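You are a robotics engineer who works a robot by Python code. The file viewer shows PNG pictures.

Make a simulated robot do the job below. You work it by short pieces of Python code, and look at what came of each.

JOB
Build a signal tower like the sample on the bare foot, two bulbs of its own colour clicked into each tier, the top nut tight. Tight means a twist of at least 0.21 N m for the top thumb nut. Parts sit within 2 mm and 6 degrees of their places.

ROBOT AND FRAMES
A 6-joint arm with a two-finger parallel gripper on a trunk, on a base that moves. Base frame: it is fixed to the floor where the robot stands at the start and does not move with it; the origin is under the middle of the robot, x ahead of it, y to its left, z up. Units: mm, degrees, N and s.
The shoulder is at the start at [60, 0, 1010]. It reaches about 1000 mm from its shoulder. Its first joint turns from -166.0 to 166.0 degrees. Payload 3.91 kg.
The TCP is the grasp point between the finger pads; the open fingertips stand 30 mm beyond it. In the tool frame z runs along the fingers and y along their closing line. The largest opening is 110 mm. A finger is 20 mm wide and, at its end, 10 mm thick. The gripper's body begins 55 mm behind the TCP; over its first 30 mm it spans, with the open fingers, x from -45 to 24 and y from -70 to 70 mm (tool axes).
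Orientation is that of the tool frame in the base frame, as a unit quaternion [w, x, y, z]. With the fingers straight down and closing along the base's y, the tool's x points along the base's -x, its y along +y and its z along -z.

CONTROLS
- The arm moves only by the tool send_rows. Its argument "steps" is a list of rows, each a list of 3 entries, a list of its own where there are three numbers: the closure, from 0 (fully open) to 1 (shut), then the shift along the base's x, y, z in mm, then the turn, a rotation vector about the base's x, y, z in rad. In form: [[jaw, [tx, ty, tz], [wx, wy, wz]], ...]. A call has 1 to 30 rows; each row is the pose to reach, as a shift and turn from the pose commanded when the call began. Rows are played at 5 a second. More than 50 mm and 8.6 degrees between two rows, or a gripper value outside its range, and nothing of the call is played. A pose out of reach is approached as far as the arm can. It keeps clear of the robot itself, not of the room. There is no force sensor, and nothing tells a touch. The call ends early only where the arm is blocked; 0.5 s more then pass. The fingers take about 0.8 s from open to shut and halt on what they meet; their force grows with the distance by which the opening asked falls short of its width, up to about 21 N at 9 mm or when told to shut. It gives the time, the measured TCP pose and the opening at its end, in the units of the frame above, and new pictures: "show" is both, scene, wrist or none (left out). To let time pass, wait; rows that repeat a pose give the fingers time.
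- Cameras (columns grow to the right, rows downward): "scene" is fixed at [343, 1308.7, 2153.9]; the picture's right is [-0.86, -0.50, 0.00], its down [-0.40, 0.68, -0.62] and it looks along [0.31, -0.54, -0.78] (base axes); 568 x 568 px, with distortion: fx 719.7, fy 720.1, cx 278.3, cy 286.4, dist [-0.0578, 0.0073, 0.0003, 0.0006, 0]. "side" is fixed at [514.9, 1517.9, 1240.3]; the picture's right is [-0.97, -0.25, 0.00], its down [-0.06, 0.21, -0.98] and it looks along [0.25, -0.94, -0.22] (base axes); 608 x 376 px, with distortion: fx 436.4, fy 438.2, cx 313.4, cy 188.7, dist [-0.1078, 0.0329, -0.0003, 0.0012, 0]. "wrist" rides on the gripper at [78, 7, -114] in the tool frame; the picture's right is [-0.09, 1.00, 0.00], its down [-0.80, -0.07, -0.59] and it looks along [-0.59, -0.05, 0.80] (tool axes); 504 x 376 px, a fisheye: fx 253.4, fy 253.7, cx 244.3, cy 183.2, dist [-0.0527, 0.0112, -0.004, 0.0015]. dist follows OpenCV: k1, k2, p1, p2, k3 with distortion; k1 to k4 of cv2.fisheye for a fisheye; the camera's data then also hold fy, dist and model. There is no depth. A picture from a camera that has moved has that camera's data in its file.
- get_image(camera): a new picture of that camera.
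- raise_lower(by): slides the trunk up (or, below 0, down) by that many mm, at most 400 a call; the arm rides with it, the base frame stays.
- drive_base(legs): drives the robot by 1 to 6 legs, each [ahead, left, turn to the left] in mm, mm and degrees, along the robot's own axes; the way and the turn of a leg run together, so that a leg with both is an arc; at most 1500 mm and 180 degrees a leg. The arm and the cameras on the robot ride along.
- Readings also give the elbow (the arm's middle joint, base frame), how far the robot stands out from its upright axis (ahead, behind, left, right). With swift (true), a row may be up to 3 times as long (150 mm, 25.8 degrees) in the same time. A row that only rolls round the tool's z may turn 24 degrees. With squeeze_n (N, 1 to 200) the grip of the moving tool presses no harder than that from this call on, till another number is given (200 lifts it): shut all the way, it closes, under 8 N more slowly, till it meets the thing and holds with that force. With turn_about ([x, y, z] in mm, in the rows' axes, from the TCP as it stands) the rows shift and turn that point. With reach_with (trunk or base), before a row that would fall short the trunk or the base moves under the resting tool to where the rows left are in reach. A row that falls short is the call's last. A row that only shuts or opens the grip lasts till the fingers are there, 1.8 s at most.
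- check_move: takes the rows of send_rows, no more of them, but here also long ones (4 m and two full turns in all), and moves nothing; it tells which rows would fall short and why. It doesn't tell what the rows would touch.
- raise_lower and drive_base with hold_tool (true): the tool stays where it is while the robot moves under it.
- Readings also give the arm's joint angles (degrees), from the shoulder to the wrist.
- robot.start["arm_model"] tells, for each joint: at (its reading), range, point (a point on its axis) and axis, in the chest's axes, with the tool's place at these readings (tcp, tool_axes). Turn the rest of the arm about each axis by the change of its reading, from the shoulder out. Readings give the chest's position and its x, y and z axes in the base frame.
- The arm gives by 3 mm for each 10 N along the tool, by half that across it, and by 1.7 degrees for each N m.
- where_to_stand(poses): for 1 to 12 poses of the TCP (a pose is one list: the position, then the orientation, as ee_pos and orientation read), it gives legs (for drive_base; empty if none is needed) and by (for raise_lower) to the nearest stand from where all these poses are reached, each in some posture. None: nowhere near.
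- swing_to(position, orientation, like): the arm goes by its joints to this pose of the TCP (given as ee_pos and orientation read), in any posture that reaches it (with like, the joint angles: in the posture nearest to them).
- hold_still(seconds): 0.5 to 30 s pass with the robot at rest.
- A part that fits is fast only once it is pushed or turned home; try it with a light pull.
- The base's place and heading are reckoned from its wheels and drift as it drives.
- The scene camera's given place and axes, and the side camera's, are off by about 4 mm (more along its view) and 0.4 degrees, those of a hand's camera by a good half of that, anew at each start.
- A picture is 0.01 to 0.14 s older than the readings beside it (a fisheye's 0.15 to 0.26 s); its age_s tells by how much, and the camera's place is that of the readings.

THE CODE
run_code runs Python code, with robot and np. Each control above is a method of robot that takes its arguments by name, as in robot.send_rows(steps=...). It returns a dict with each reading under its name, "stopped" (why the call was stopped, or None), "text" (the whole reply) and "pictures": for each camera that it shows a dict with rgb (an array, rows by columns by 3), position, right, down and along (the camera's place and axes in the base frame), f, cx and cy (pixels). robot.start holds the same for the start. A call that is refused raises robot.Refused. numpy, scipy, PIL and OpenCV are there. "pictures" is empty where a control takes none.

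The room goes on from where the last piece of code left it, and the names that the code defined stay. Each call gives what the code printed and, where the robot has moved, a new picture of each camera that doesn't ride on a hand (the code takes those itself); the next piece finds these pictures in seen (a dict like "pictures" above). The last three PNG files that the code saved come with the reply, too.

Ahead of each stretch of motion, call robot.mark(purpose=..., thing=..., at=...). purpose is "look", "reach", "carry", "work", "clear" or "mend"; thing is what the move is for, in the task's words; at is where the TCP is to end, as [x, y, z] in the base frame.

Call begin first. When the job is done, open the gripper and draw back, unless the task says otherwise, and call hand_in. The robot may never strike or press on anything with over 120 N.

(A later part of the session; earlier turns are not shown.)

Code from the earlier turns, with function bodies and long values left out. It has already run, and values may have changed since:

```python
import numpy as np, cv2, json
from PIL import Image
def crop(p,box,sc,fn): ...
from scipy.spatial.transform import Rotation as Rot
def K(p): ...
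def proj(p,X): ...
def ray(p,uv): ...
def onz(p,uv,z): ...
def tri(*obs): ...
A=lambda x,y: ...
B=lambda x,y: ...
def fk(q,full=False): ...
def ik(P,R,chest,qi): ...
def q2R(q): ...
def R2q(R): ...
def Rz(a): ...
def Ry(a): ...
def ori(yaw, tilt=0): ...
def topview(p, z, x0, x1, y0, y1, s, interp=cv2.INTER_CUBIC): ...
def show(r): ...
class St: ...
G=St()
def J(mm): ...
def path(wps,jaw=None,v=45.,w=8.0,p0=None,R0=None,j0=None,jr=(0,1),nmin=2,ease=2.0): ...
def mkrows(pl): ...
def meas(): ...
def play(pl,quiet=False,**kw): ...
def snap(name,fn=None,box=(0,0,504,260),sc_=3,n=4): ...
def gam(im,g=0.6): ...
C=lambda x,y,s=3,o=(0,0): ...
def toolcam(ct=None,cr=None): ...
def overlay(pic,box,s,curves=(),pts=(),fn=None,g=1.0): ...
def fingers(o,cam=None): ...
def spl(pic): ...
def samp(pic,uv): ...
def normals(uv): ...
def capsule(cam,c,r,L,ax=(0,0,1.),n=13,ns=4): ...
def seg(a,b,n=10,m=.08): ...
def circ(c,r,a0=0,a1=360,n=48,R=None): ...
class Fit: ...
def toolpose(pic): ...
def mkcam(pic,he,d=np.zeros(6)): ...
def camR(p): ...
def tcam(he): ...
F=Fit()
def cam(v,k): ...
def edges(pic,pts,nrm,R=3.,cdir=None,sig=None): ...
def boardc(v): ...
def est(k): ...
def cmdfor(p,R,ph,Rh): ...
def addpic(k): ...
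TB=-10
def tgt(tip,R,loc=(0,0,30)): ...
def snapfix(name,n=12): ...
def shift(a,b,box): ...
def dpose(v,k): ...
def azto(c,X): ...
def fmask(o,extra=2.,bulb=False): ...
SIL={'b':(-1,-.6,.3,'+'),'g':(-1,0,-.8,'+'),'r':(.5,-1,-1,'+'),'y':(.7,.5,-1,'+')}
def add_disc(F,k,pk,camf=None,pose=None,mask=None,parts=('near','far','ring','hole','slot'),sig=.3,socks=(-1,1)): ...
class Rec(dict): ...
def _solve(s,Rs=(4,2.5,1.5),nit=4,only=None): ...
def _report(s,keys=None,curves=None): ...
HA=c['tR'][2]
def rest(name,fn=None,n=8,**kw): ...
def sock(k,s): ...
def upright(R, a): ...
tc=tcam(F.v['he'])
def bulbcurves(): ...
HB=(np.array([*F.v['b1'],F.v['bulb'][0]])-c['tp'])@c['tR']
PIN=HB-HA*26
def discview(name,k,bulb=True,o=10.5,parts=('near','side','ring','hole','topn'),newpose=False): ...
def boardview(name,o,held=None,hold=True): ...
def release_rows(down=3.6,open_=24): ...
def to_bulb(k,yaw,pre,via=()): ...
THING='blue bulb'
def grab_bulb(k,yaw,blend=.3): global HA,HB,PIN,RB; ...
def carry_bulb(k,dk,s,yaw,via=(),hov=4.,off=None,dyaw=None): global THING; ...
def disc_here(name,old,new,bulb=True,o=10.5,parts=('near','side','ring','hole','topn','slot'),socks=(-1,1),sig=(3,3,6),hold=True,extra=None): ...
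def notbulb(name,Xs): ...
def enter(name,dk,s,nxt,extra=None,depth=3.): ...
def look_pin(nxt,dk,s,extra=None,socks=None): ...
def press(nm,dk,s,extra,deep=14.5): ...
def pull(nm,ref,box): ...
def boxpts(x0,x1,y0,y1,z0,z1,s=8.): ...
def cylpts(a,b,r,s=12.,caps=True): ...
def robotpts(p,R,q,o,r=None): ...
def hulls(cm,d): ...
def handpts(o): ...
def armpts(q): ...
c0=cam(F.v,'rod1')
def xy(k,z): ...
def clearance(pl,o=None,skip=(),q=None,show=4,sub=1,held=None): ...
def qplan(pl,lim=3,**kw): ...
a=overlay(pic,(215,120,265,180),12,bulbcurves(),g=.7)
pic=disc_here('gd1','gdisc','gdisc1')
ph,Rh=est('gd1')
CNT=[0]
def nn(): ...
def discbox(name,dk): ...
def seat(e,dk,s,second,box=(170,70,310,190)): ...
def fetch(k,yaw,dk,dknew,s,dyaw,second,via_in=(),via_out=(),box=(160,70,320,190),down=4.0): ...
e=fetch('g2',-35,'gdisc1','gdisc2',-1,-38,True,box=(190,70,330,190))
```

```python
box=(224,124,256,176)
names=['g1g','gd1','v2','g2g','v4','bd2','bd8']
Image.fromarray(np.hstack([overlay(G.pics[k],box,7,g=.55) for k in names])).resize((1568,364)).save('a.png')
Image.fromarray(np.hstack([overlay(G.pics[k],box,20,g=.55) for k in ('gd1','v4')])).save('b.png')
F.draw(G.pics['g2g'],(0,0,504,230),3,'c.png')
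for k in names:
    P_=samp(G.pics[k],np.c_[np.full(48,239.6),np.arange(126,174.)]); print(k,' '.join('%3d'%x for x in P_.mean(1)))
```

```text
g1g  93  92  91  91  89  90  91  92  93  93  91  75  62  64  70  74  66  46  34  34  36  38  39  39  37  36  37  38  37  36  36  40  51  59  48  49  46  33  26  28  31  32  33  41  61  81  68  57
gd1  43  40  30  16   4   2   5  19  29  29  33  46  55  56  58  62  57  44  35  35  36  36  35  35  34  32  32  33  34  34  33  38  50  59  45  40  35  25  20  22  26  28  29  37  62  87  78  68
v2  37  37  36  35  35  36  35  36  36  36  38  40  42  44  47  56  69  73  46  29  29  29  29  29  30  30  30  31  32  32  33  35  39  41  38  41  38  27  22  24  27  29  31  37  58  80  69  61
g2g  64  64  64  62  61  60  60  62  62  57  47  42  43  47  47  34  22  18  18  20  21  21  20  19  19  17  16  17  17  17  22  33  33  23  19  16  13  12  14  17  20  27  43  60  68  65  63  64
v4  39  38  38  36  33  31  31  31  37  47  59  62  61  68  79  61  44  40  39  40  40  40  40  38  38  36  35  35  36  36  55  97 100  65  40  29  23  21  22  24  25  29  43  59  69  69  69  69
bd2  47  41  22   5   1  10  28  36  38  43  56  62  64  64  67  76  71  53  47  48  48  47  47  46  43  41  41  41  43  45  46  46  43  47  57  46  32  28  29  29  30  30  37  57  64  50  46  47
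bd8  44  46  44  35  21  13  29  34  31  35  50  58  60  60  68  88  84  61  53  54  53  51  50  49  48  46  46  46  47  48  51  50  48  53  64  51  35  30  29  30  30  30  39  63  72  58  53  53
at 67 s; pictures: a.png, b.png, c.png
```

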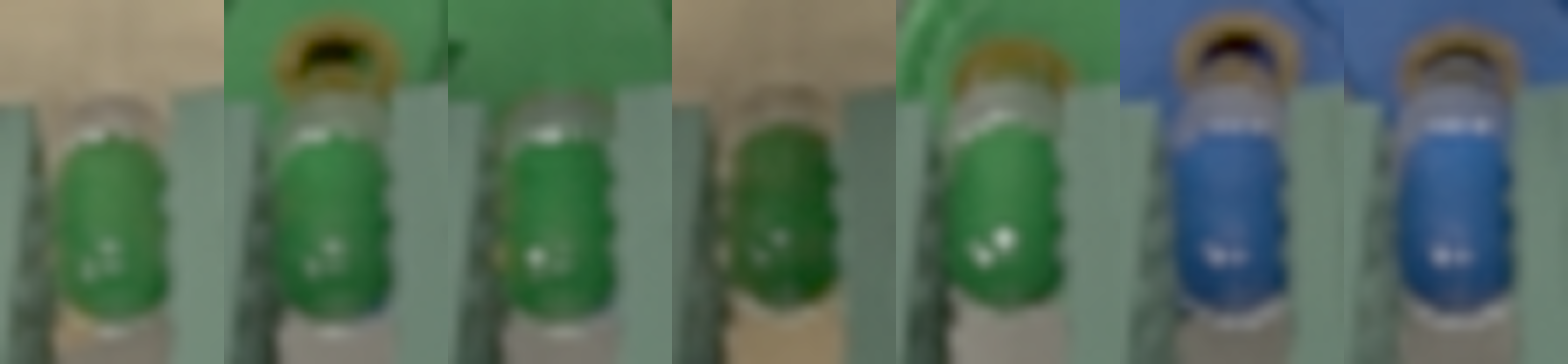

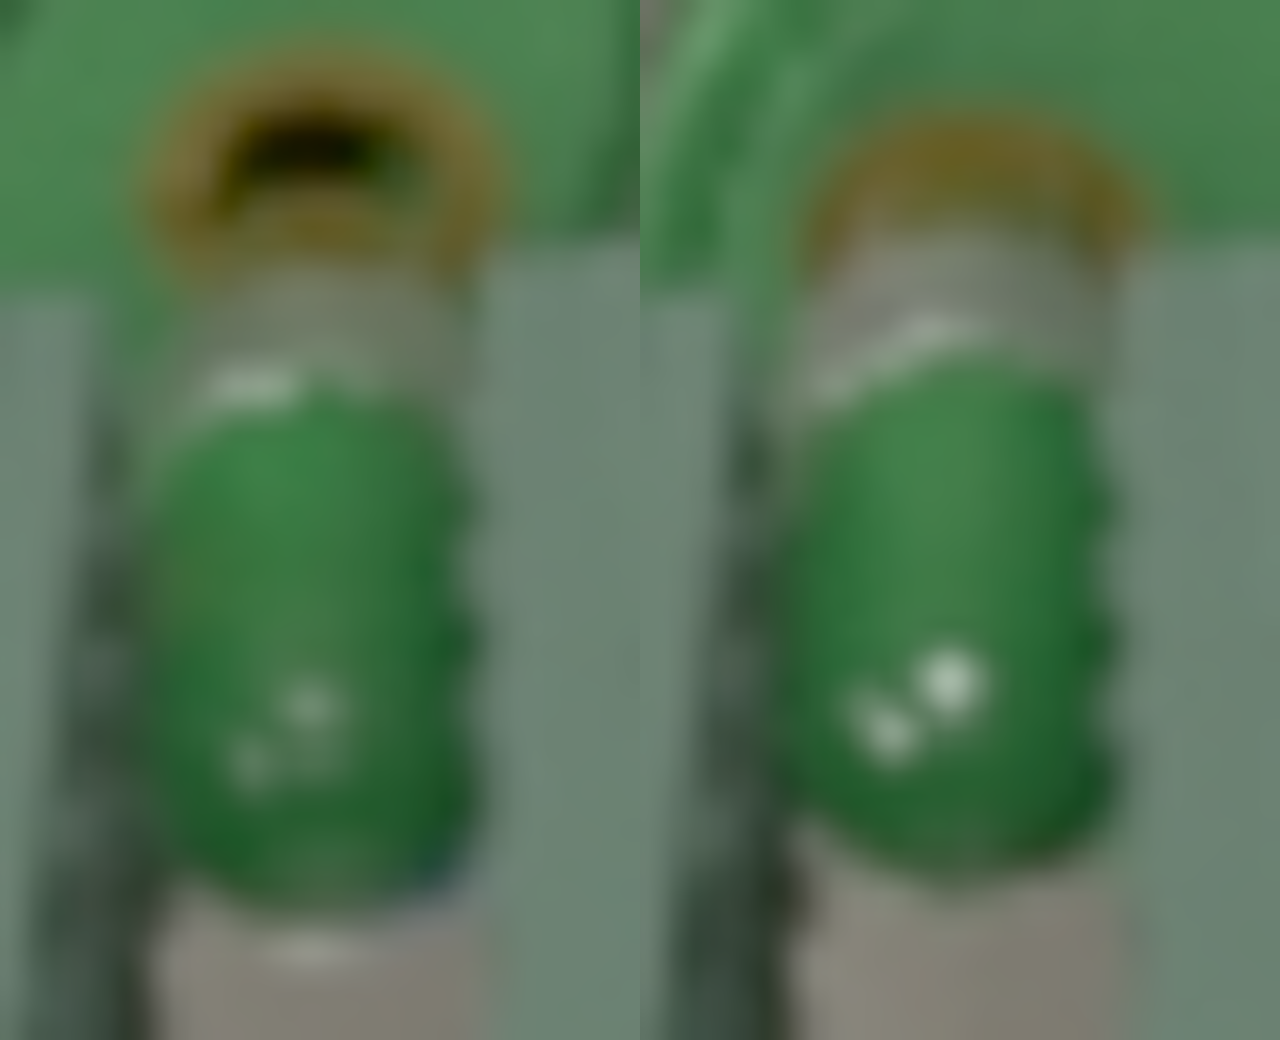

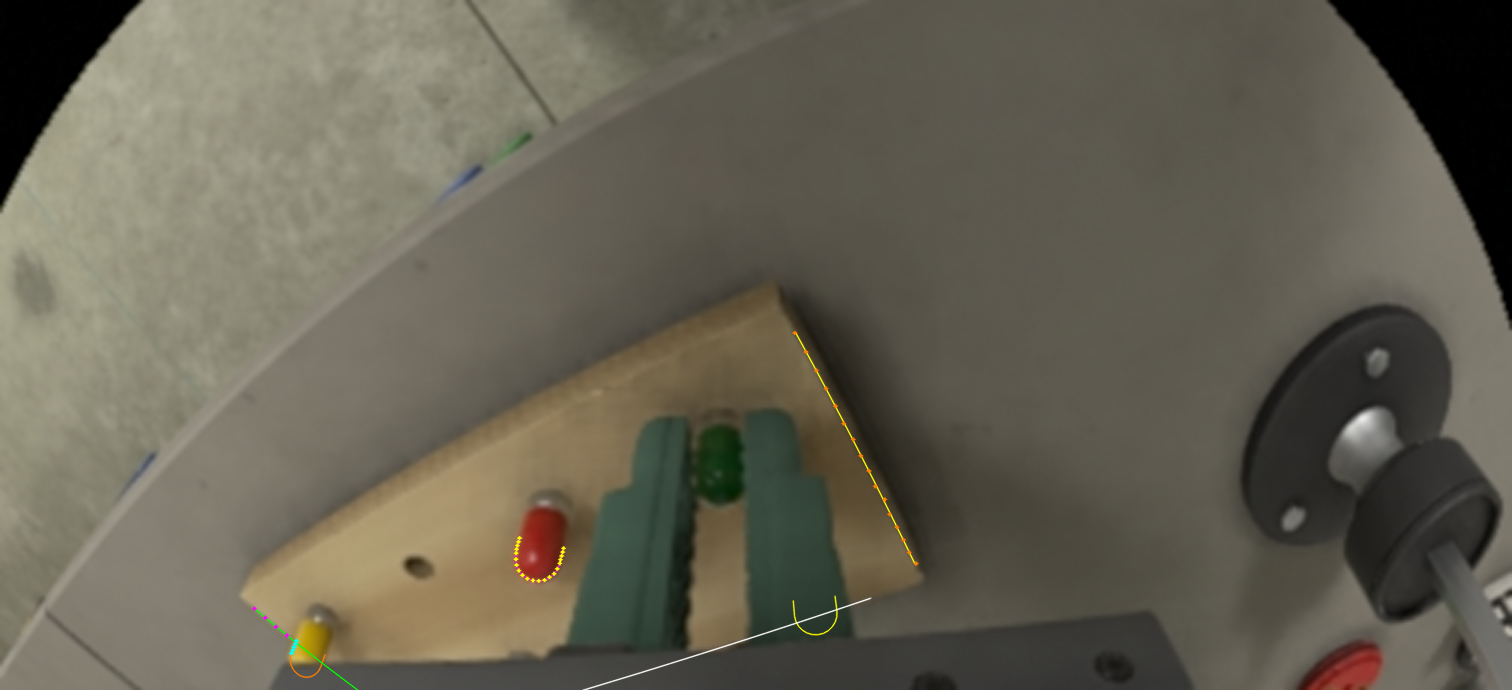

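```python
def vedge(pic,v0,R=2.5,cd=(1,1,1,'+')):
    pts=np.c_[[238.8,239.6,240.4],np.full(3,v0)]; off,st=edges(pic,pts,np.tile([0,1.],(3,1)),R,cd,sig=5); return v0+np.median(off)
for k in('bd2','bd8','gd1','v4'): print(k,vedge(G.pics[k],135.4,cd=(.5,1,2,'+')).round(2),vedge(G.pics[k],169.).round(2))
HBREF=np.array([-1.85,0.05,20.45]); HAREF=np.array([-0.176,0,-0.9844])
def inhand(name,vref=135.45):
    global HB,PIN
    vc=vedge(G.pics[name],135.4,cd=(.5,1,2,'+')); vt=vedge(G.pics[name],169.)
    pv=lambda hb,ha:proj(tc,hb-ha*19.2+np.array([.985,0,-.174])*4.8)[0,1]
    dv=(vc-vref)-(pv(HB,HA)-pv(HBREF,HAREF)); dperp=dv*0.63
    HB=HB+np.array([-.985,0,.174])*dperp*.9+HA*dperp*.45; PIN=HB-HA*26
    print('collar',vc.round(2),'top',vt.round(2),'shift px',round(dv,2),'HB',HB.round(2))
inhand('v4'); ph,Rh=est('v4'); e=ph+Rh@PIN-sock('gdisc2',-1); print(e)
```

```text
bd2 135.56 168.55
bd8 135.58 168.57
gd1 136.74 170.07
v4 135.2 168.27
collar 135.2 top 168.27 shift px -0.57 HB [-1.62  0.05 20.45]
[-1.77169077  1.2620068   2.51413015]
at 67 s; pictures: none, as the robot has not moved
```

```python
inhand.__defaults__=(135.57,)
ok,e=seat(e,'gdisc2',-1,True,(190,70,330,190))
```

```text
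t 67.5 stop None pos [854.3 146.  901.6] err [-0.5 -1.7 -1.2] rot [0.05 0.21 0.01] open 10.8 q [27.2, 58.8, 0.0, 68.6, 0.1, 42.8, -2.1] chest [352.2, 614.9, 1099.7]
v5 pin - socket [ 0.25 -0.88  2.21] fit-cmd [-0.33 -0.93 -0.8 ] read-cmd [-0.62 -1.56 -1.09] [352.1, 615.0, 1099.7]
t 68.9 stop None pos [852.3 148.5 896.6] err [-2.3 -0.  -0.5] rot [-0.05  0.24 -0.11] open 10.8 q [27.1, 59.3, 0.0, 68.7, -0.1, 42.3, -1.9] chest [351.8, 615.1, 1099.7]
v6 pin - socket [ 0.39 -0.03 -2.45] fit-cmd [ 0.13 -0.92  0.25] read-cmd [-2.07  0.06 -0.58] [351.8, 615.1, 1099.7]
t 70.5 stop None pos [853.4 147.4 892.7] err [-1.2 -1.1  6.6] rot [-0.09  0.14  0.01] open 10.8 q [27.1, 60.0, 0.0, 68.6, 0.0, 41.6, -2.0] chest [353.0, 615.1, 1099.4]
v7 pin - socket [-0.09 -0.19 -7.75] fit-cmd [-0.48 -1.02  5.94] read-cmd [-1.07 -1.24  6.52] [353.1, 615.1, 1099.3]
t 72.1 stop None pos [853.6 147.3 897.9] err [-1.  -1.2  1.8] rot [0.01 0.1  0.02] open 10.8 q [27.1, 59.4, 0.0, 68.7, 0.0, 42.1, -2.0] chest [353.7, 615.0, 1099.1]
disc shift px under pull [ 0.06 -0.19] rise 5.3
at 72 s; pictures: scene, side, a.png
```

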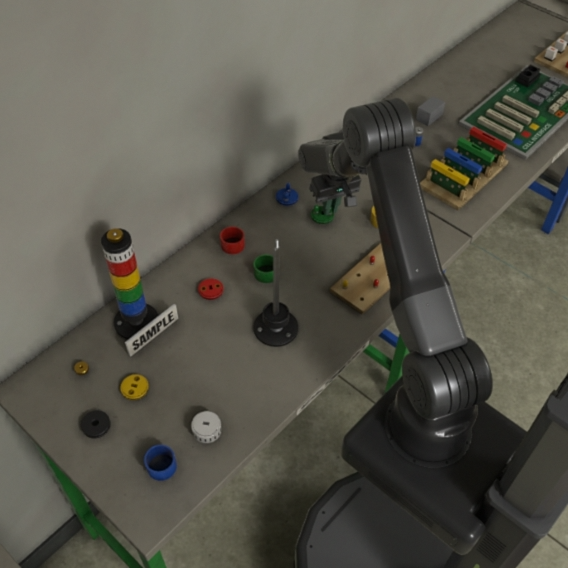

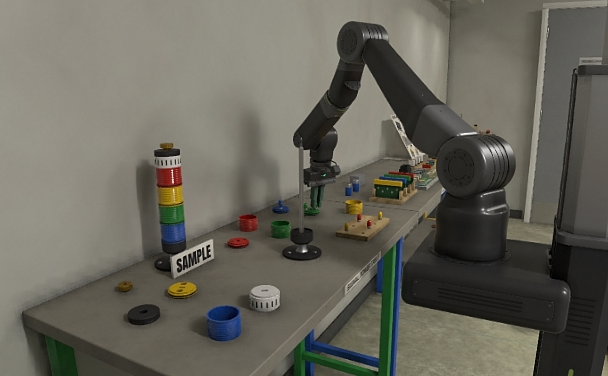

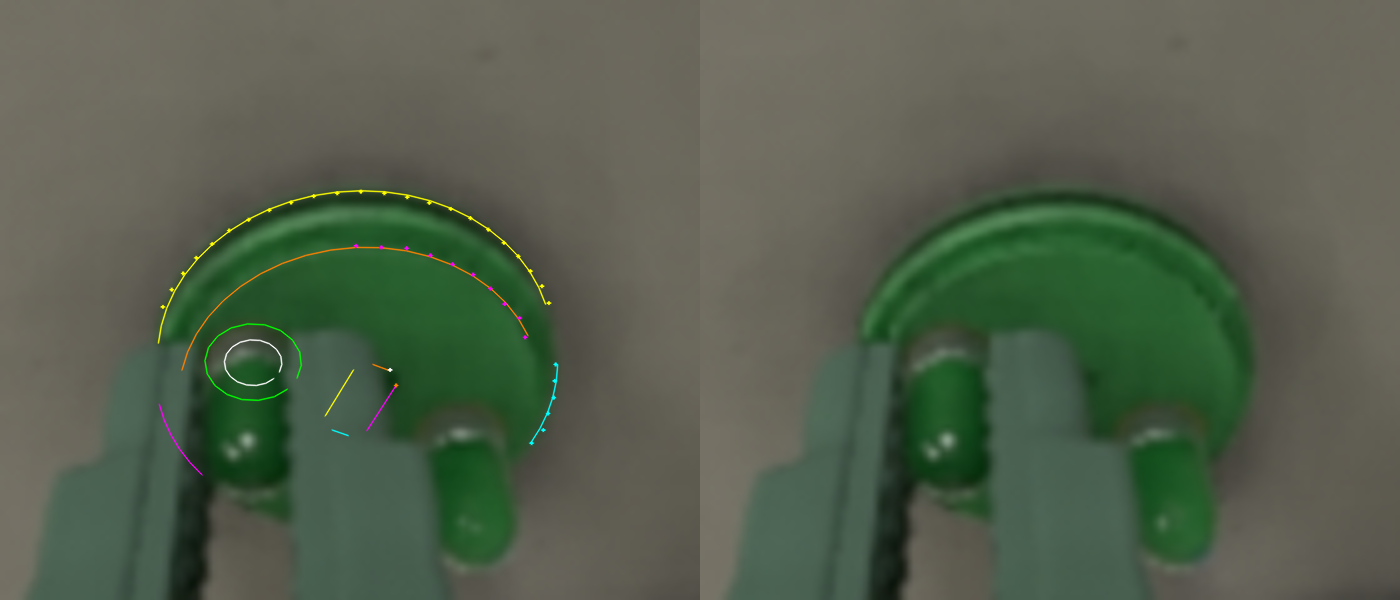

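```python
for k,a,b in(('ydisc',(1113,405),(1150,387)),('rdisc',(717,496),(760,513))):
    A_=onz(c0,C(*a),854);B_=onz(c0,C(*b),854); ang=np.degrees(np.arctan2(*(B_-A_)[1::-1])); print(k,(A_+B_)/2,ang,F.v[k])
    F.v[k][2]=(ang+90)%180-90; F.pr[k][0][2]=F.v[k][2]
G.Rb=lambda yaw:ori(yaw,TB)
VIA_Y=[((690,430,950),ori(-25,TB)),((700,560,955),ori(-8,TB)),((830,720,955),ori(8,TB))]
for k in('y2','y1'):
    p=np.array([*F.v[k],893]); pd=sock('ydisc',1)+[-5,0,50]
    pl=path([(p+[0,0,26],None),(p+[10,35,58],None)]+(VIA_Y if k=='y2' else VIA_Y[1:])+[(pd+[-35,-15,50],ori(15,TB)),(pd+[0,0,26],None),(pd,None)],p0=p,R0=ori(-35,TB),j0=1.)
    clearance(pl,o=11,show=8,skip=(k,'ydisc'),held=cylpts([0,0,15],[2.5,0,47],6,4))
```

```text
ydisc [977.35155535 783.22697649 854.        ] 103.03462384012406 [979.3467669  784.81340831 -72.9882907 ]
rdisc [984.36909017 485.02929179 854.        ] 47.16950174936619 [984.76933023 485.9943668   42.18700524]
n 20 q [-39.  27.  79. -15.  12. -25.] [ 41.  55. 132.   7.  40.  33.] ikerr 0.0 dq [9. 5. 8. 4. 4. 8.]
  clear [('held-table', 16, 19), ('held-r2', 24, 3), ('finger-table', 32, 19), ('held-y1', 38, 4), ('held-r1', 39, 2), ('finger-r2', 40, 3), ('finger-r1', 45, 0), ('finger-y1', 48, 4)]
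n 17 q [-39.  27.  79. -16.  12.   6.] [ 19.  55. 132.  -3.  40.  34.] ikerr 0.0 dq [9. 5. 8. 3. 5. 8.]
  clear [('held-table', 16, 16), ('body-rod', 30, 3), ('finger-table', 32, 16), ('fork-rod', 34, 2), ('finger-r2', 45, 0), ('finger-footcup', 51, 4), ('finger-sign7', 52, 16), ('held-buzzer', 55, 11)]
at 72 s; pictures: none, as the robot has not moved
```

```python
VIA_Y=[((680,430,950),ori(-24,TB)),((692,565,955),ori(-8,TB)),((830,725,955),ori(8,TB))]
def fetch(k,yaw,dk,dknew,s,dyaw,second,via_in=(),via_out=(),box=(160,70,320,190),down=4.0,hov=3.5):
    pic=to_bulb(k,yaw,release_rows(down,19),via=via_in)
    pic=grab_bulb(k,yaw,blend=.4)
    if not 9.5<G.r['opening']<11.5: raise RuntimeError('grip')
    carry_bulb(k,dk,s,dyaw,hov=hov,via=via_out); nm=nn(); G.nm=nm
    pic=disc_here(nm,dk,dknew,socks=(s,) if second else (-1,1),extra=notbulb(nm,[sock(dk,-s)]) if second else None)
    a=overlay(pic,(215,120,265,180),12,bulbcurves(),g=.7); inhand(nm)
    ph,Rh=est(nm); e=ph+Rh@PIN-sock(dknew,s); print('pin - socket',e)
    Image.fromarray(np.hstack([a,F.draw(pic,box,6)])).save('a.png'); return e
e=fetch('y2',-40,'ydisc','ydisc1',1,14,False,via_out=VIA_Y,box=(200,70,340,190),hov=5)
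crop(G.pics[G.nm],(0,0,504,260),3,'b.png')
```

```text
n 8 q [ 27.  42.  69.  -0.  25. -18.] [ 41.  58. 102.   5.  44.  -2.] ikerr 0.0 dq [3. 4. 7. 1. 4. 4.]
  clear [('finger-gdisc', -5, 0), ('finger-y2', 11, 7), ('finger-table', 33, 0), ('finger-r1', 37, 5)]
t 75.6 stop None pos [636.  197.4 918.9] err [ 1.  -2.5  0.6] rot [-0.05  0.03  0.06] open 23.7 q [41.2, 43.4, 0.0, 100.8, 5.5, 26.0, -18.7] chest [351.4, 615.5, 1099.4]
y2h fit-cmd [ 1.42 -1.4   1.09] [-0.21  0.13  0.06] d [ 0.34  0.83  0.52 -0.19  0.15  0.04] sd [0.11 0.1  0.13]
t 77.7 stop None pos [634.  198.7 891.7] err [-0.4 -1.7  0.3] rot [-0.    0.04 -0.07] open 10.9 q [41.3, 46.8, 0.0, 100.9, 6.5, 22.8, -19.8] chest [351.4, 615.5, 1099.4]
y2g fit-cmd [-0.1  -0.24  1.46] [-0.12  0.16 -0.01] d [-0.06  1.11  1.25 -0.1   0.08 -0.01] sd [0.15 0.09 0.14]
in hand [-2.43  0.05 20.67] [-0.172  0.001 -0.985]
n 24 q [-39.  27.  78. -16.  11. -19.] [ 41.  55. 133.   6.  40.  36.] ikerr 0.0 dq [9. 5. 8. 4. 4. 8.]
  clear [('finger-ydisc', -5, 23), ('finger-table', 23, 0), ('finger-r2', 40, 4), ('finger-r1', 49, 0)]
t 83.5 stop None pos [977.3 766.3 905.9] err [-0.4 -1.7  0.9] rot [ 0.21 -0.12 -0.26] open 10.8 q [-35.6, 54.3, 0.0, 79.1, -2.3, 36.7, 10.8] chest [352.6, 618.2, 1099.6]
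v9 fit-cmd [-0.22 -1.55  0.86] d [ 0.    0.   -0.38 -0.02  0.04 -0.  ] ydisc1 [979.31 784.73 -72.91] [0.53 0.51 0.35]
collar 136.72 top 170.14 shift px 0.44 HB [-2.69  0.05 20.6 ]
pin - socket [-0.61324772 -1.03018887  6.1956078 ]
at 84 s; pictures: scene, side, a.png, b.png
```

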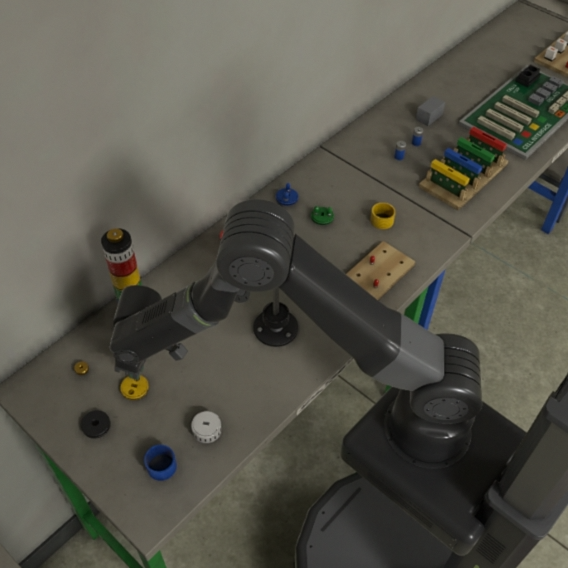

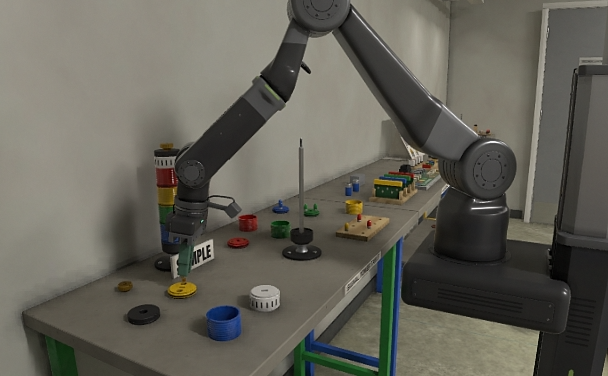

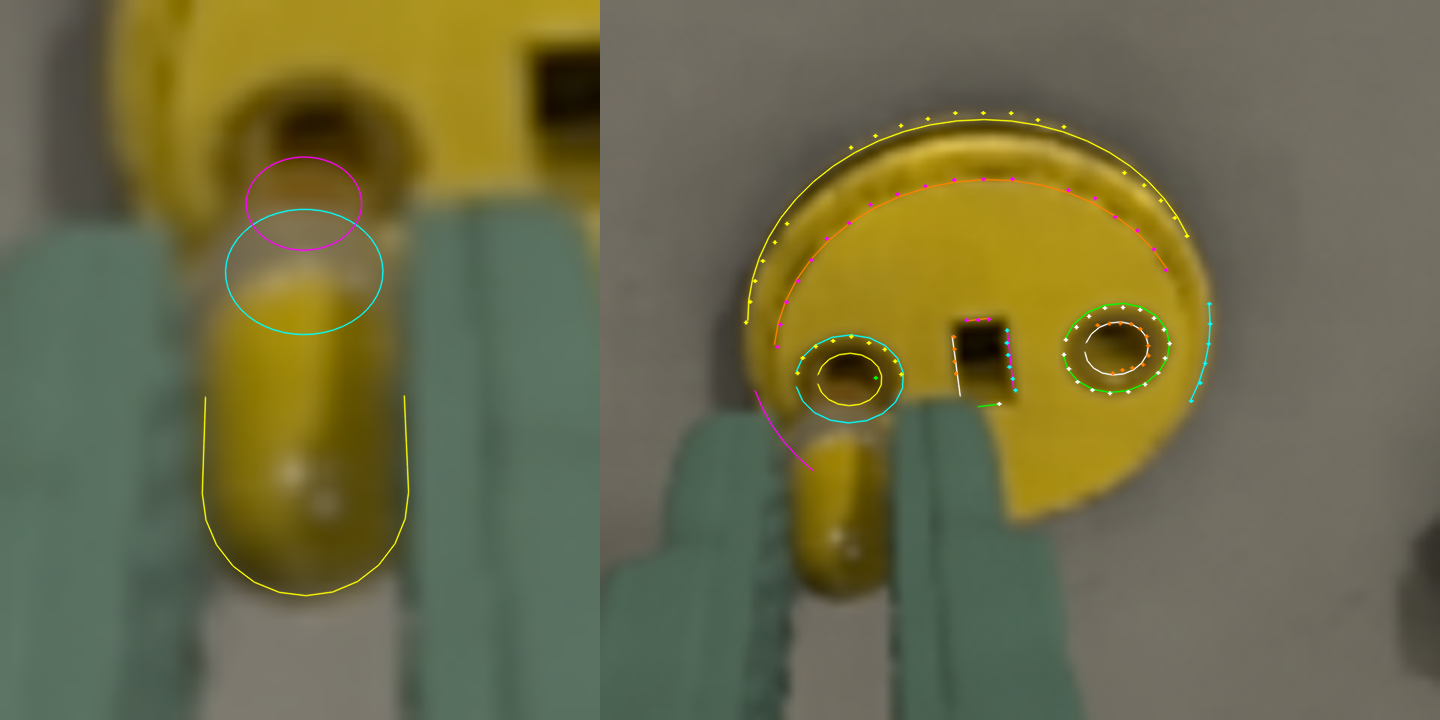

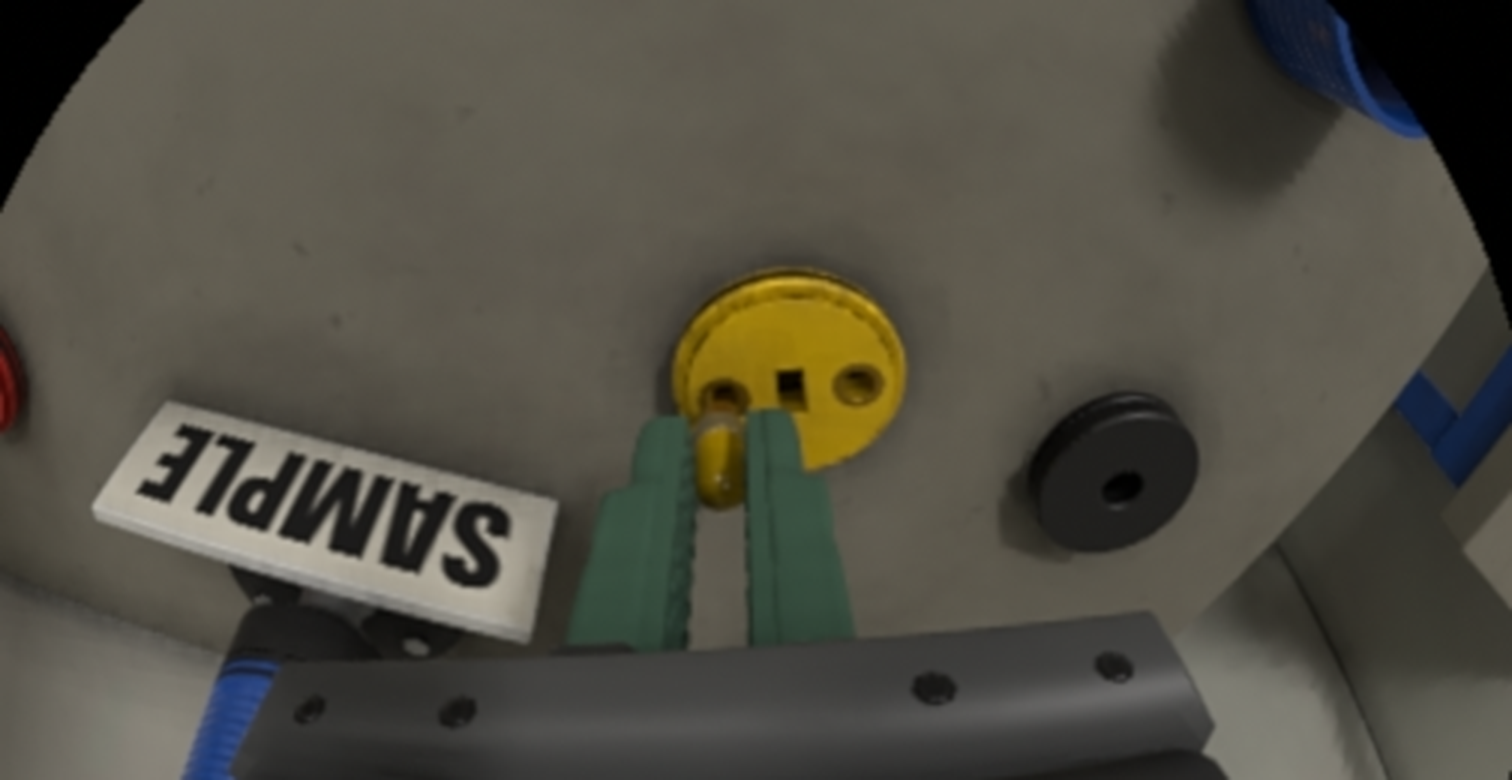

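```python
SIL['y']=(0,-.15,-1,'+')
for c in F.cur:
    if c['name'].startswith('ydisc') and c['name'].split()[-1] in('near','side','far'): c['cdir']=SIL['y']
F.solve(Rs=(2,1.5,1.5),only=['d_v9','ydisc1']); F.report(['d_v9','ydisc1'],curves='v9')
ph,Rh=est('v9'); e=ph+Rh@PIN-sock('ydisc1',1); print(e)
F.draw(G.pics['v9'],(200,70,340,190),6,'b.png')
ok,e=seat(e,'ydisc1',1,False,(200,70,340,190))
```

```text
d_v9 [-0.01 -0.    0.23  0.02  0.02 -0.  ] +- [0.49 0.49 0.3  0.1  0.1  0.1 ]
ydisc1 [979.72 784.88 -73.04] +- [0.52 0.51 0.33]
   ydisc1 v9 near 21 mean 0.03 rms 0.62
   ydisc1 v9 side 6 mean -0.99 rms 1.04
   ydisc1 v9 topn 19 mean 0.26 rms 0.48
   ydisc1 v9 hole 12 mean 0.04 rms 0.32
   ydisc1 v9 ring 18 mean -0.19 rms 0.35
   ydisc1 v9 hole 2 mean 0.56 rms 0.58
   ydisc1 v9 ring 9 mean -0.44 rms 0.51
   ydisc1 v9 slotL 6 mean -0.04 rms 0.24
   ydisc1 v9 slotS 3 mean -0.02 rms 0.12
   ydisc1 v9 slotL 4 mean 0.01 rms 0.19
   ydisc1 v9 slotS 1 mean -0.05 rms 0.05
[-0.98964674 -1.13993389  6.8075504 ]
t 84.7 stop None pos [979.1 766.6 902.4] err [ 0.4 -2.5  2.2] rot [ 0.21 -0.12 -0.26] open 10.8 q [-35.6, 54.9, 0.0, 78.8, -2.4, 36.3, 10.9] chest [352.7, 618.3, 1099.6]
v10 pin - socket [ 0.14 -0.41  2.2 ] fit-cmd [-0.09 -1.97  1.67] read-cmd [ 0.24 -2.63  2.37] [352.6, 618.2, 1099.6]
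t 86.2 stop None pos [978.  768.3 897.5] err [-0.5 -1.2  3. ] rot [ 0.22 -0.23 -0.26] open 10.8 q [-35.7, 55.4, 0.0, 78.9, -2.4, 35.6, 11.0] chest [352.2, 618.2, 1099.6]
v11 pin - socket [-0.2  -0.2  -1.98] fit-cmd [-0.39 -2.17  3.18] read-cmd [-0.51 -1.24  2.97] [352.2, 618.2, 1099.6]
t 87.7 stop None pos [979.1 767.9 891.5] err [ 0.6 -1.6  8. ] rot [ 0.28 -0.69 -0.27] open 10.9 q [-35.8, 56.0, 0.0, 79.1, -2.8, 34.5, 11.5] chest [351.4, 617.7, 1098.5]
v12 pin - socket [ 0.19  0.03 -7.87] fit-cmd [-0.34 -2.01  8.24] read-cmd [ 0.59 -1.64  7.97] [351.5, 617.7, 1098.3]
t 89.3 stop None pos [978.6 767.5 893.7] err [ 0.1 -2.   0.2] rot [ 0.16  0.22 -0.15] open 10.8 q [-35.7, 55.7, 0.0, 78.9, -2.4, 35.4, 11.1] chest [353.8, 618.3, 1099.9]
disc shift px under pull [ 0.06 -0.37] rise 2.2
at 89 s; pictures: scene, side, b.png, a.png
```

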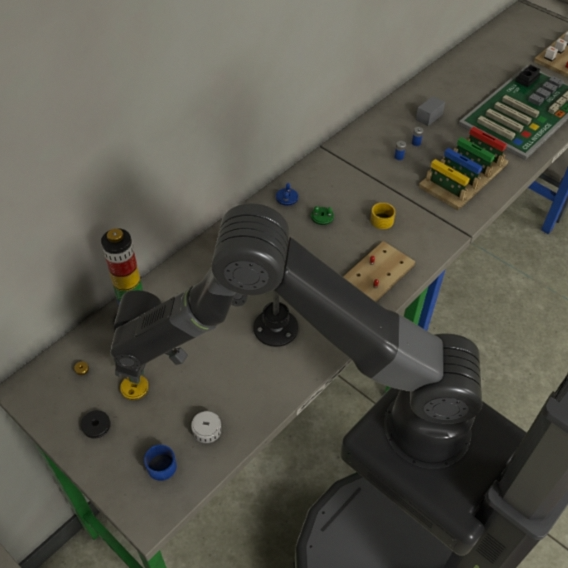

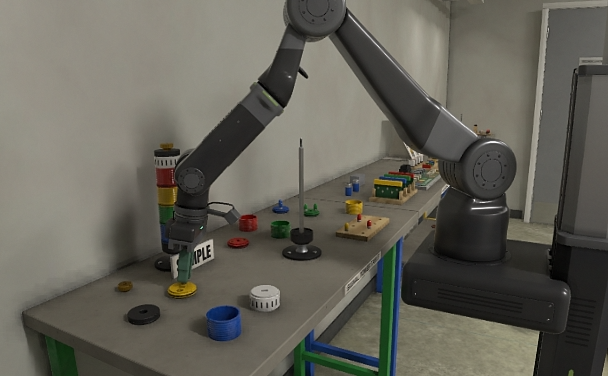

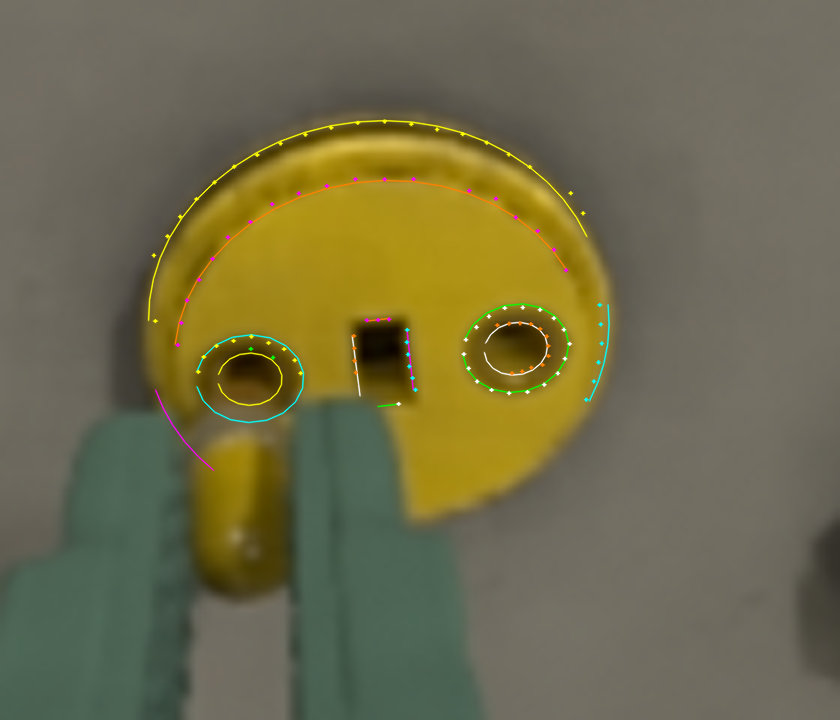

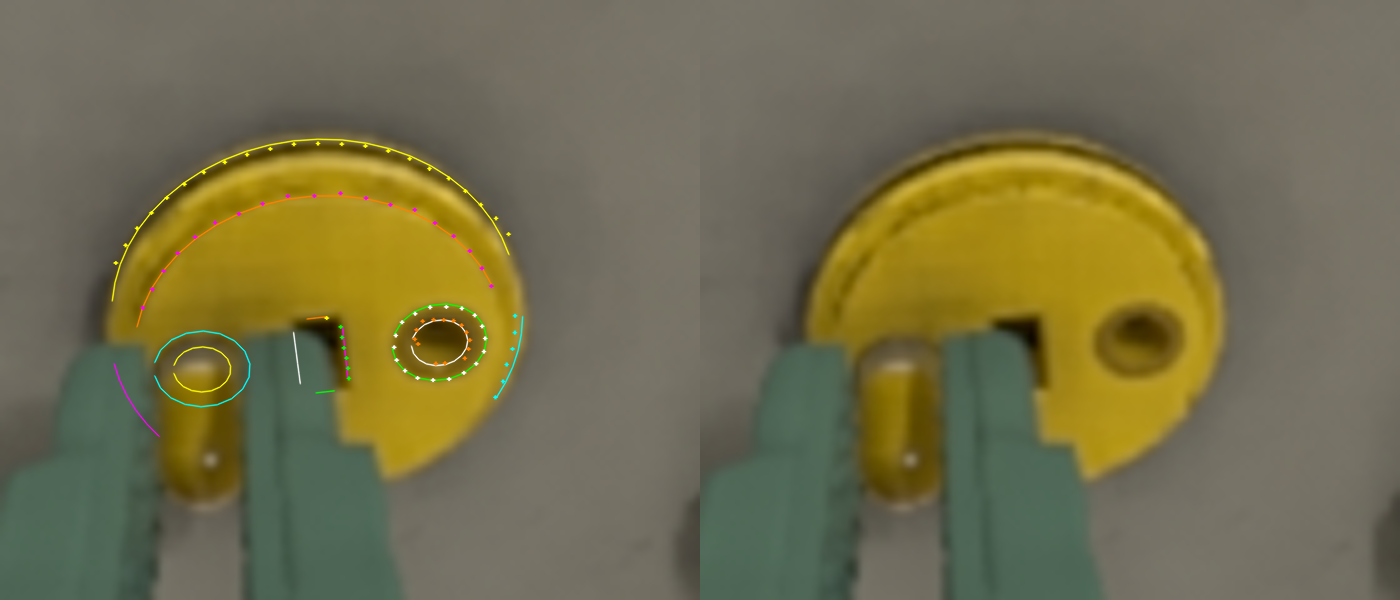

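```python
_add_disc0=add_disc
def add_disc(F,k,pk,**kw):
    n0=len(F.cur); _add_disc0(F,k,pk,**kw)
    if k[0]=='y':
        for c in F.cur[n0:]:
            t=c['name'].split()[-1]
            if t=='near': c['cdir']=(-.3,-.6,-.3,'+'); c['minst']=8
            if t in('side','far'): c['cdir']=(.7,.6,-.2,'+')
OFFD=np.array([-.3,-1.6,1.])
e=fetch('y1',-32,'ydisc1','ydisc2',-1,14,True,via_in=[(p_,R) for p_,R in VIA_Y[::-1]],via_out=VIA_Y,box=(140,70,280,190),down=3.2)
```

```text
n 18 q [-39.  27.  79. -17.  11.  -0.] [ 20.  55. 133.  -0.  38.  36.] ikerr 0.0 dq [9. 5. 8. 5. 4. 9.]
  clear [('finger-ydisc', -7, 0), ('finger-y1', 11, 17), ('finger-table', 31, 0), ('fork-rod', 35, 15)]
t 95.5 stop None pos [714.8 332.6 917.3] err [-0.3 -1.3 -1. ] rot [ 0.24  0.03 -0.06] open 23.9 q [19.7, 40.0, 0.0, 111.6, 0.5, 18.3, -0.9] chest [352.4, 616.6, 1099.4]
y1h fit-cmd [-0.28 -0.95  0.2 ] [ 0.15 -0.01 -0.  ] d [-0.55 -0.18  0.59 -0.07 -0.01 -0.06] sd [0.12 0.09 0.16]
t 97.8 stop None pos [713.4 332.3 893. ] err [-1.8 -1.9  1.2] rot [ 0.15 -0.03 -0.03] open 11.0 q [19.7, 43.9, 0.0, 111.8, 0.3, 14.2, -0.7] chest [352.4, 616.6, 1099.4]
y1g fit-cmd [-1.6  -0.95  1.76] [ 0.15 -0.05 -0.05] d [-0.21  0.33  0.76 -0.    0.01 -0.04] sd [0.1  0.09 0.17]
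in hand [-2.5   1.13 21.36] [-0.174  0.    -0.985]
n 21 q [-40.  27.  78. -16.  11.   1.] [ 19.  55. 133.  -1.  40.  35.] ikerr 0.0 dq [9. 6. 8. 4. 4. 8.]
  clear [('finger-ydisc', -7, 20), ('finger-table', 23, 0), ('finger-r2', 44, 0), ('finger-cap', 54, 20)]
t 103.2 stop None pos [969.5 798.7 903.8] err [ 0.2 -1.9  0.8] rot [-0.01 -0.26 -0.06] open 10.8 q [-39.0, 54.7, 0.0, 79.1, -3.7, 36.2, 15.1] chest [353.2, 618.5, 1100.0]
v14 fit-cmd [ 0.36 -2.28  0.56] d [ 0.   -0.01 -0.33  0.02  0.02 -0.  ] ydisc2 [979.66 785.35 -72.79] [0.53 0.5  0.61]
collar 136.36 top 169.19 shift px 0.46 HB [-2.78  0.05 21.28]
pin - socket [ 1.21620925 -1.09250508  3.20829736]
at 104 s; pictures: scene, side, a.png
```

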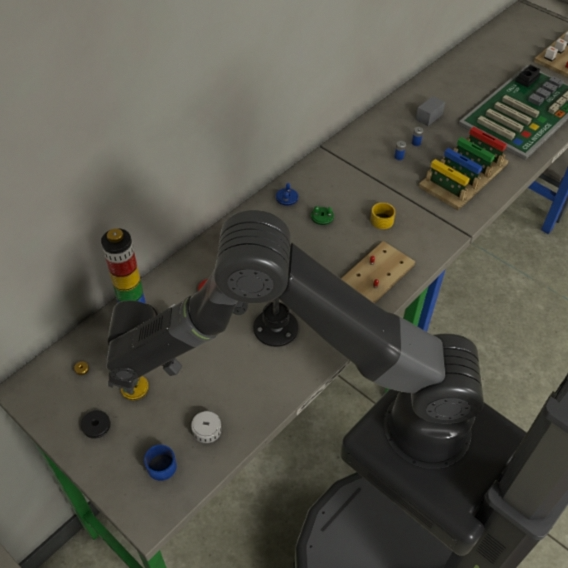

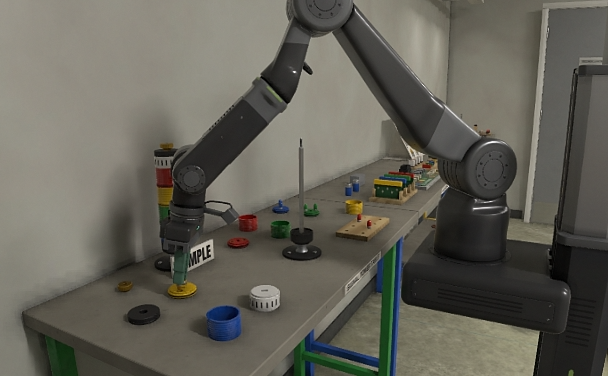

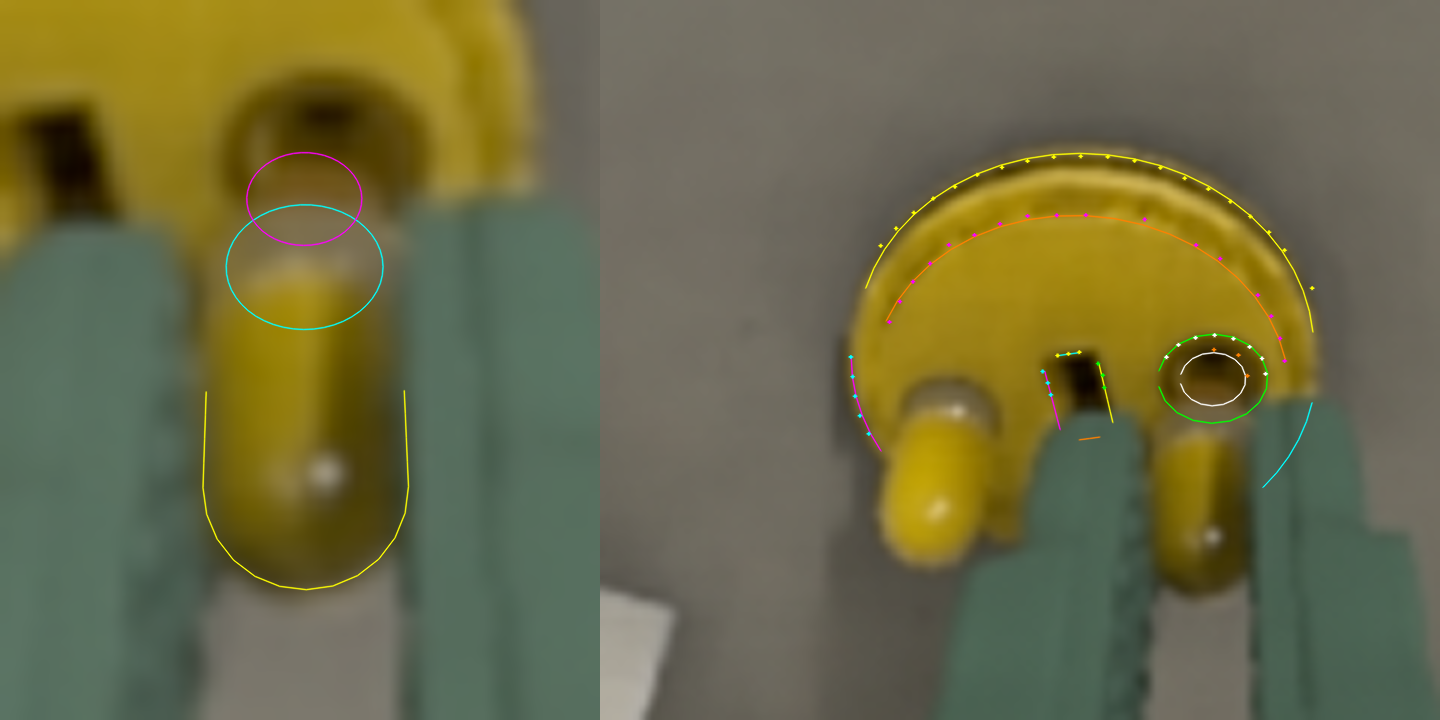

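```python
ok,e=seat(e,'ydisc2',-1,True,(150,70,290,190))
```

```text
t 104.3 stop None pos [967.2 799.9 903.2] err [-0.9 -1.8  1.4] rot [-0.02 -0.27  0.05] open 10.8 q [-39.2, 54.7, 0.0, 79.3, -3.8, 35.9, 15.3] chest [353.2, 618.6, 1100.0]
v15 pin - socket [-0.39  0.06  1.91] fit-cmd [-0.03 -2.22  0.47] read-cmd [-0.86 -1.75  1.32] [353.2, 618.6, 1100.0]
t 105.7 stop None pos [968.1 799.1 899.1] err [-0.3 -2.5  2.7] rot [-0.02 -0.27  0.05] open 10.8 q [-39.3, 55.2, 0.0, 79.2, -3.9, 35.6, 15.5] chest [352.9, 618.5, 1100.0]
v16 pin - socket [-0.35 -0.34 -2.43] fit-cmd [-0.39 -2.53  1.54] read-cmd [-0.24 -2.49  2.23] [352.9, 618.4, 1100.0]
t 107.3 stop None pos [967.5 800.7 892.4] err [-0.9 -0.9  7. ] rot [ 0.   -0.39 -0.05] open 10.7 q [-39.4, 56.0, 0.0, 79.2, -4.1, 34.7, 15.7] chest [352.4, 617.2, 1100.0]
v17 pin - socket [-0.48  0.36 -8.36] fit-cmd [-0.64 -1.85  6.59] read-cmd [-0.94 -0.79  6.93] [352.5, 617.2, 1099.8]
t 108.9 stop None pos [968.6 800.  896. ] err [ 0.2 -1.6  0.6] rot [-0.03 -0.15 -0.06] open 10.7 q [-39.3, 55.4, 0.0, 79.3, -3.9, 35.3, 15.6] chest [353.7, 618.1, 1099.5]
disc shift px under pull [-0.04 -0.43] rise 3.7
at 109 s; pictures: scene, side, a.png
```

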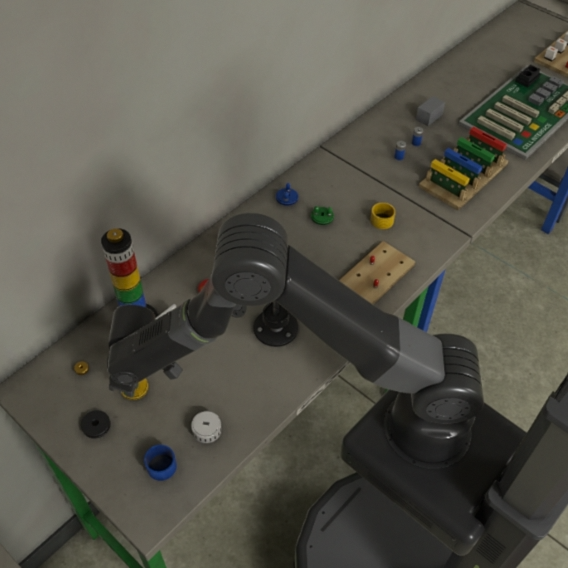

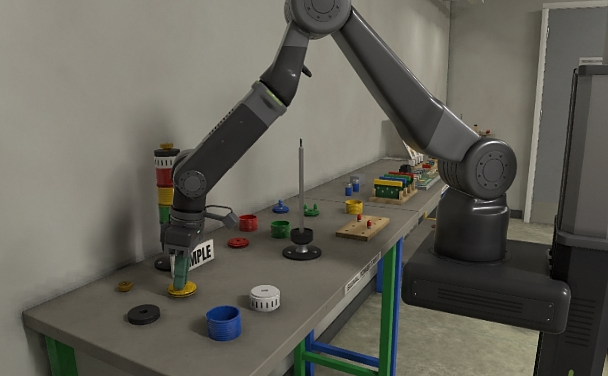

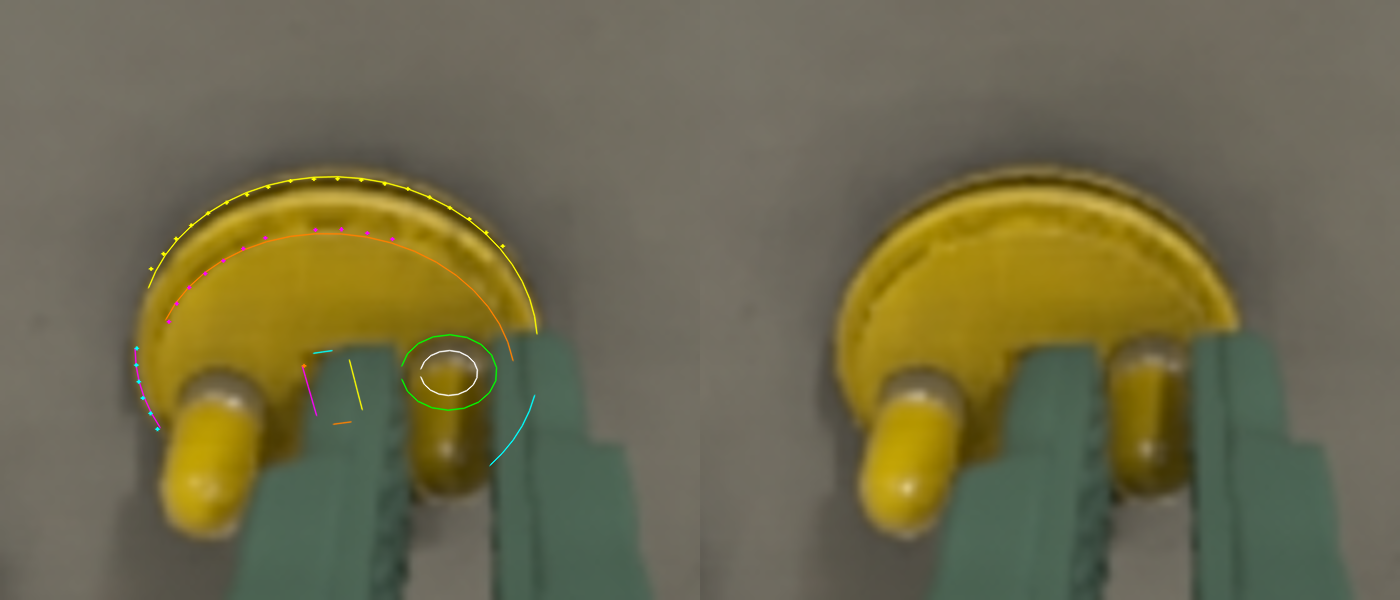

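```python
VIA_R=[((835,315,955),ori(-12,TB))]
for s in(1,-1):
    p=np.array([*F.v['r1'],893]); pd=sock('rdisc',s)+[-5,0,38]
    d2=pd-np.array(VIA_R[0][0]); d2[2]=0; d2/=np.linalg.norm(d2)
    pl=path([(p+[0,0,26],None),(p+[30,15,58],None)]+VIA_R+[(pd-d2*35+[0,0,62],ori(10,TB)),(pd+[0,0,38],None),(pd,None)],p0=p,R0=ori(-35,TB),j0=1.)
    L,_=clearance(pl,o=11,show=8,skip=('r1','rdisc'),held=cylpts([0,0,15],[2.5,0,47],6,4))
assert min(v[0] for k,v in L if k[1]=='rod')>25
OFFD=np.array([-.3,-.8,.3])
e=fetch('r2',-35,'rdisc','rdisc1',1,10,False,via_in=VIA_Y[::-1],via_out=VIA_R,box=(160,70,300,190),hov=5,down=3.8)
crop(G.pics[G.nm],(0,0,504,260),3,'b.png')
```

```text
n 14 q [   5.   41.   79. -173.  -41.  138.] [  49.   56.  103. -168.  -23.  152.] ikerr 0.0 dq [5. 4. 3. 2. 5. 6.]
  clear [('held-table', 4, 13), ('fork-rod', 19, 13), ('finger-table', 20, 13), ('held-glens', 26, 8), ('camera-rod', 34, 10), ('finger-sign0', 38, 13), ('finger-glens', 42, 8), ('finger-r2', 53, 0)]
n 13 q [   9.   41.   83. -173.  -40.  136.] [  49.   55.  103. -168.  -23.  152.] ikerr 0.0 dq [5. 4. 3. 2. 5. 6.]
  clear [('held-table', 4, 12), ('fork-rod', 14, 12), ('finger-table', 20, 12), ('held-glens', 27, 7), ('camera-rod', 33, 10), ('finger-glens', 42, 8), ('finger-r2', 53, 0), ('body-rod', 57, 8)]
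Traceback (most recent call last):
  File "code52", line 8, in <module>
    assert min(v[0] for k,v in L if k[1]=='rod')>25
           ^^^^^^^^^^^^^^^^^^^^^^^^^^^^^^^^^^^^^^^^
AssertionError
at 109 s; pictures: none, as the robot has not moved
```

```python
for yw in(10,0,20):
  for s in(1,-1):
    p=np.array([*F.v['r1'],893]); pd=sock('rdisc',s)+[-5,0,38]
    d2=pd-np.array(VIA_R[0][0]); d2[2]=0; d2/=np.linalg.norm(d2)
    pl=path([(p+[0,0,26],None),(p+[30,15,58],None)]+VIA_R+[(pd-d2*35+[0,0,62],ori(yw,TB)),(pd+[0,0,38],None),(pd,None)],p0=p,R0=ori(-35,TB),j0=1.)
    L,_=clearance(pl,o=11,show=6,skip=('r1','rdisc','table'),held=cylpts([0,0,15],[2.5,0,47],6,4),q=np.array([35,45,0,100,5,22,-15.]))
```

```text
n 14 q [ -8.  40.  78.   2.  24. -24.] [ 32.  56. 100.   5.  42.  -6.] ikerr 0.0 dq [5. 4. 3. 2. 4. 5.]
  clear [('held-glens', 26, 8), ('camera-rod', 34, 10), ('fork-rod', 38, 8), ('finger-sign0', 38, 13), ('finger-glens', 42, 8), ('finger-r2', 53, 0)]
n 13 q [ -5.  40.  81.   2.  24. -27.] [ 32.  55. 100.   6.  41.  -6.] ikerr 0.0 dq [5. 4. 2. 2. 4. 5.]
  clear [('fork-rod', 24, 12), ('held-glens', 27, 7), ('camera-rod', 33, 10), ('finger-glens', 42, 8), ('finger-r2', 53, 0), ('wrist-rod', 56, 8)]
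n 14 q [ -9.  40.  78.   1.  24. -19.] [ 32.  56. 100.   5.  41.  -5.] ikerr 0.0 dq [5. 4. 3. 2. 4. 5.]
  clear [('held-glens', 26, 8), ('camera-rod', 27, 9), ('fork-rod', 35, 8), ('finger-sign0', 39, 13), ('finger-glens', 42, 8), ('finger-r2', 53, 0)]
n 13 q [ -6.  40.  82.   2.  24. -20.] [ 32.  55. 100.   5.  39.  -6.] ikerr 0.0 dq [5. 4. 3. 2. 4. 5.]
  clear [('camera-rod', 23, 9), ('fork-rod', 25, 12), ('held-glens', 27, 7), ('finger-glens', 42, 8), ('wrist-rod', 52, 8), ('finger-r2', 53, 0)]
n 14 q [ -7.  40.  77.   2.  24. -35.] [ 32.  56. 100.   7.  44.  -6.] ikerr 0.0 dq [5. 4. 3. 2. 4. 5.]
  clear [('held-glens', 26, 8), ('fork-rod', 38, 13), ('finger-sign0', 39, 13), ('finger-glens', 42, 8), ('camera-rod', 51, 10), ('finger-r2', 53, 0)]
n 14 q [ -5.  40.  80.   2.  24. -37.] [ 32.  55. 100.   8.  43.  -6.] ikerr 0.0 dq [4. 4. 3. 2. 4. 5.]
  clear [('fork-rod', 24, 13), ('held-glens', 26, 8), ('finger-glens', 42, 9), ('camera-rod', 48, 12), ('body-rod', 53, 9), ('finger-r2', 53, 0)]
at 109 s; pictures: none, as the robot has not moved
```

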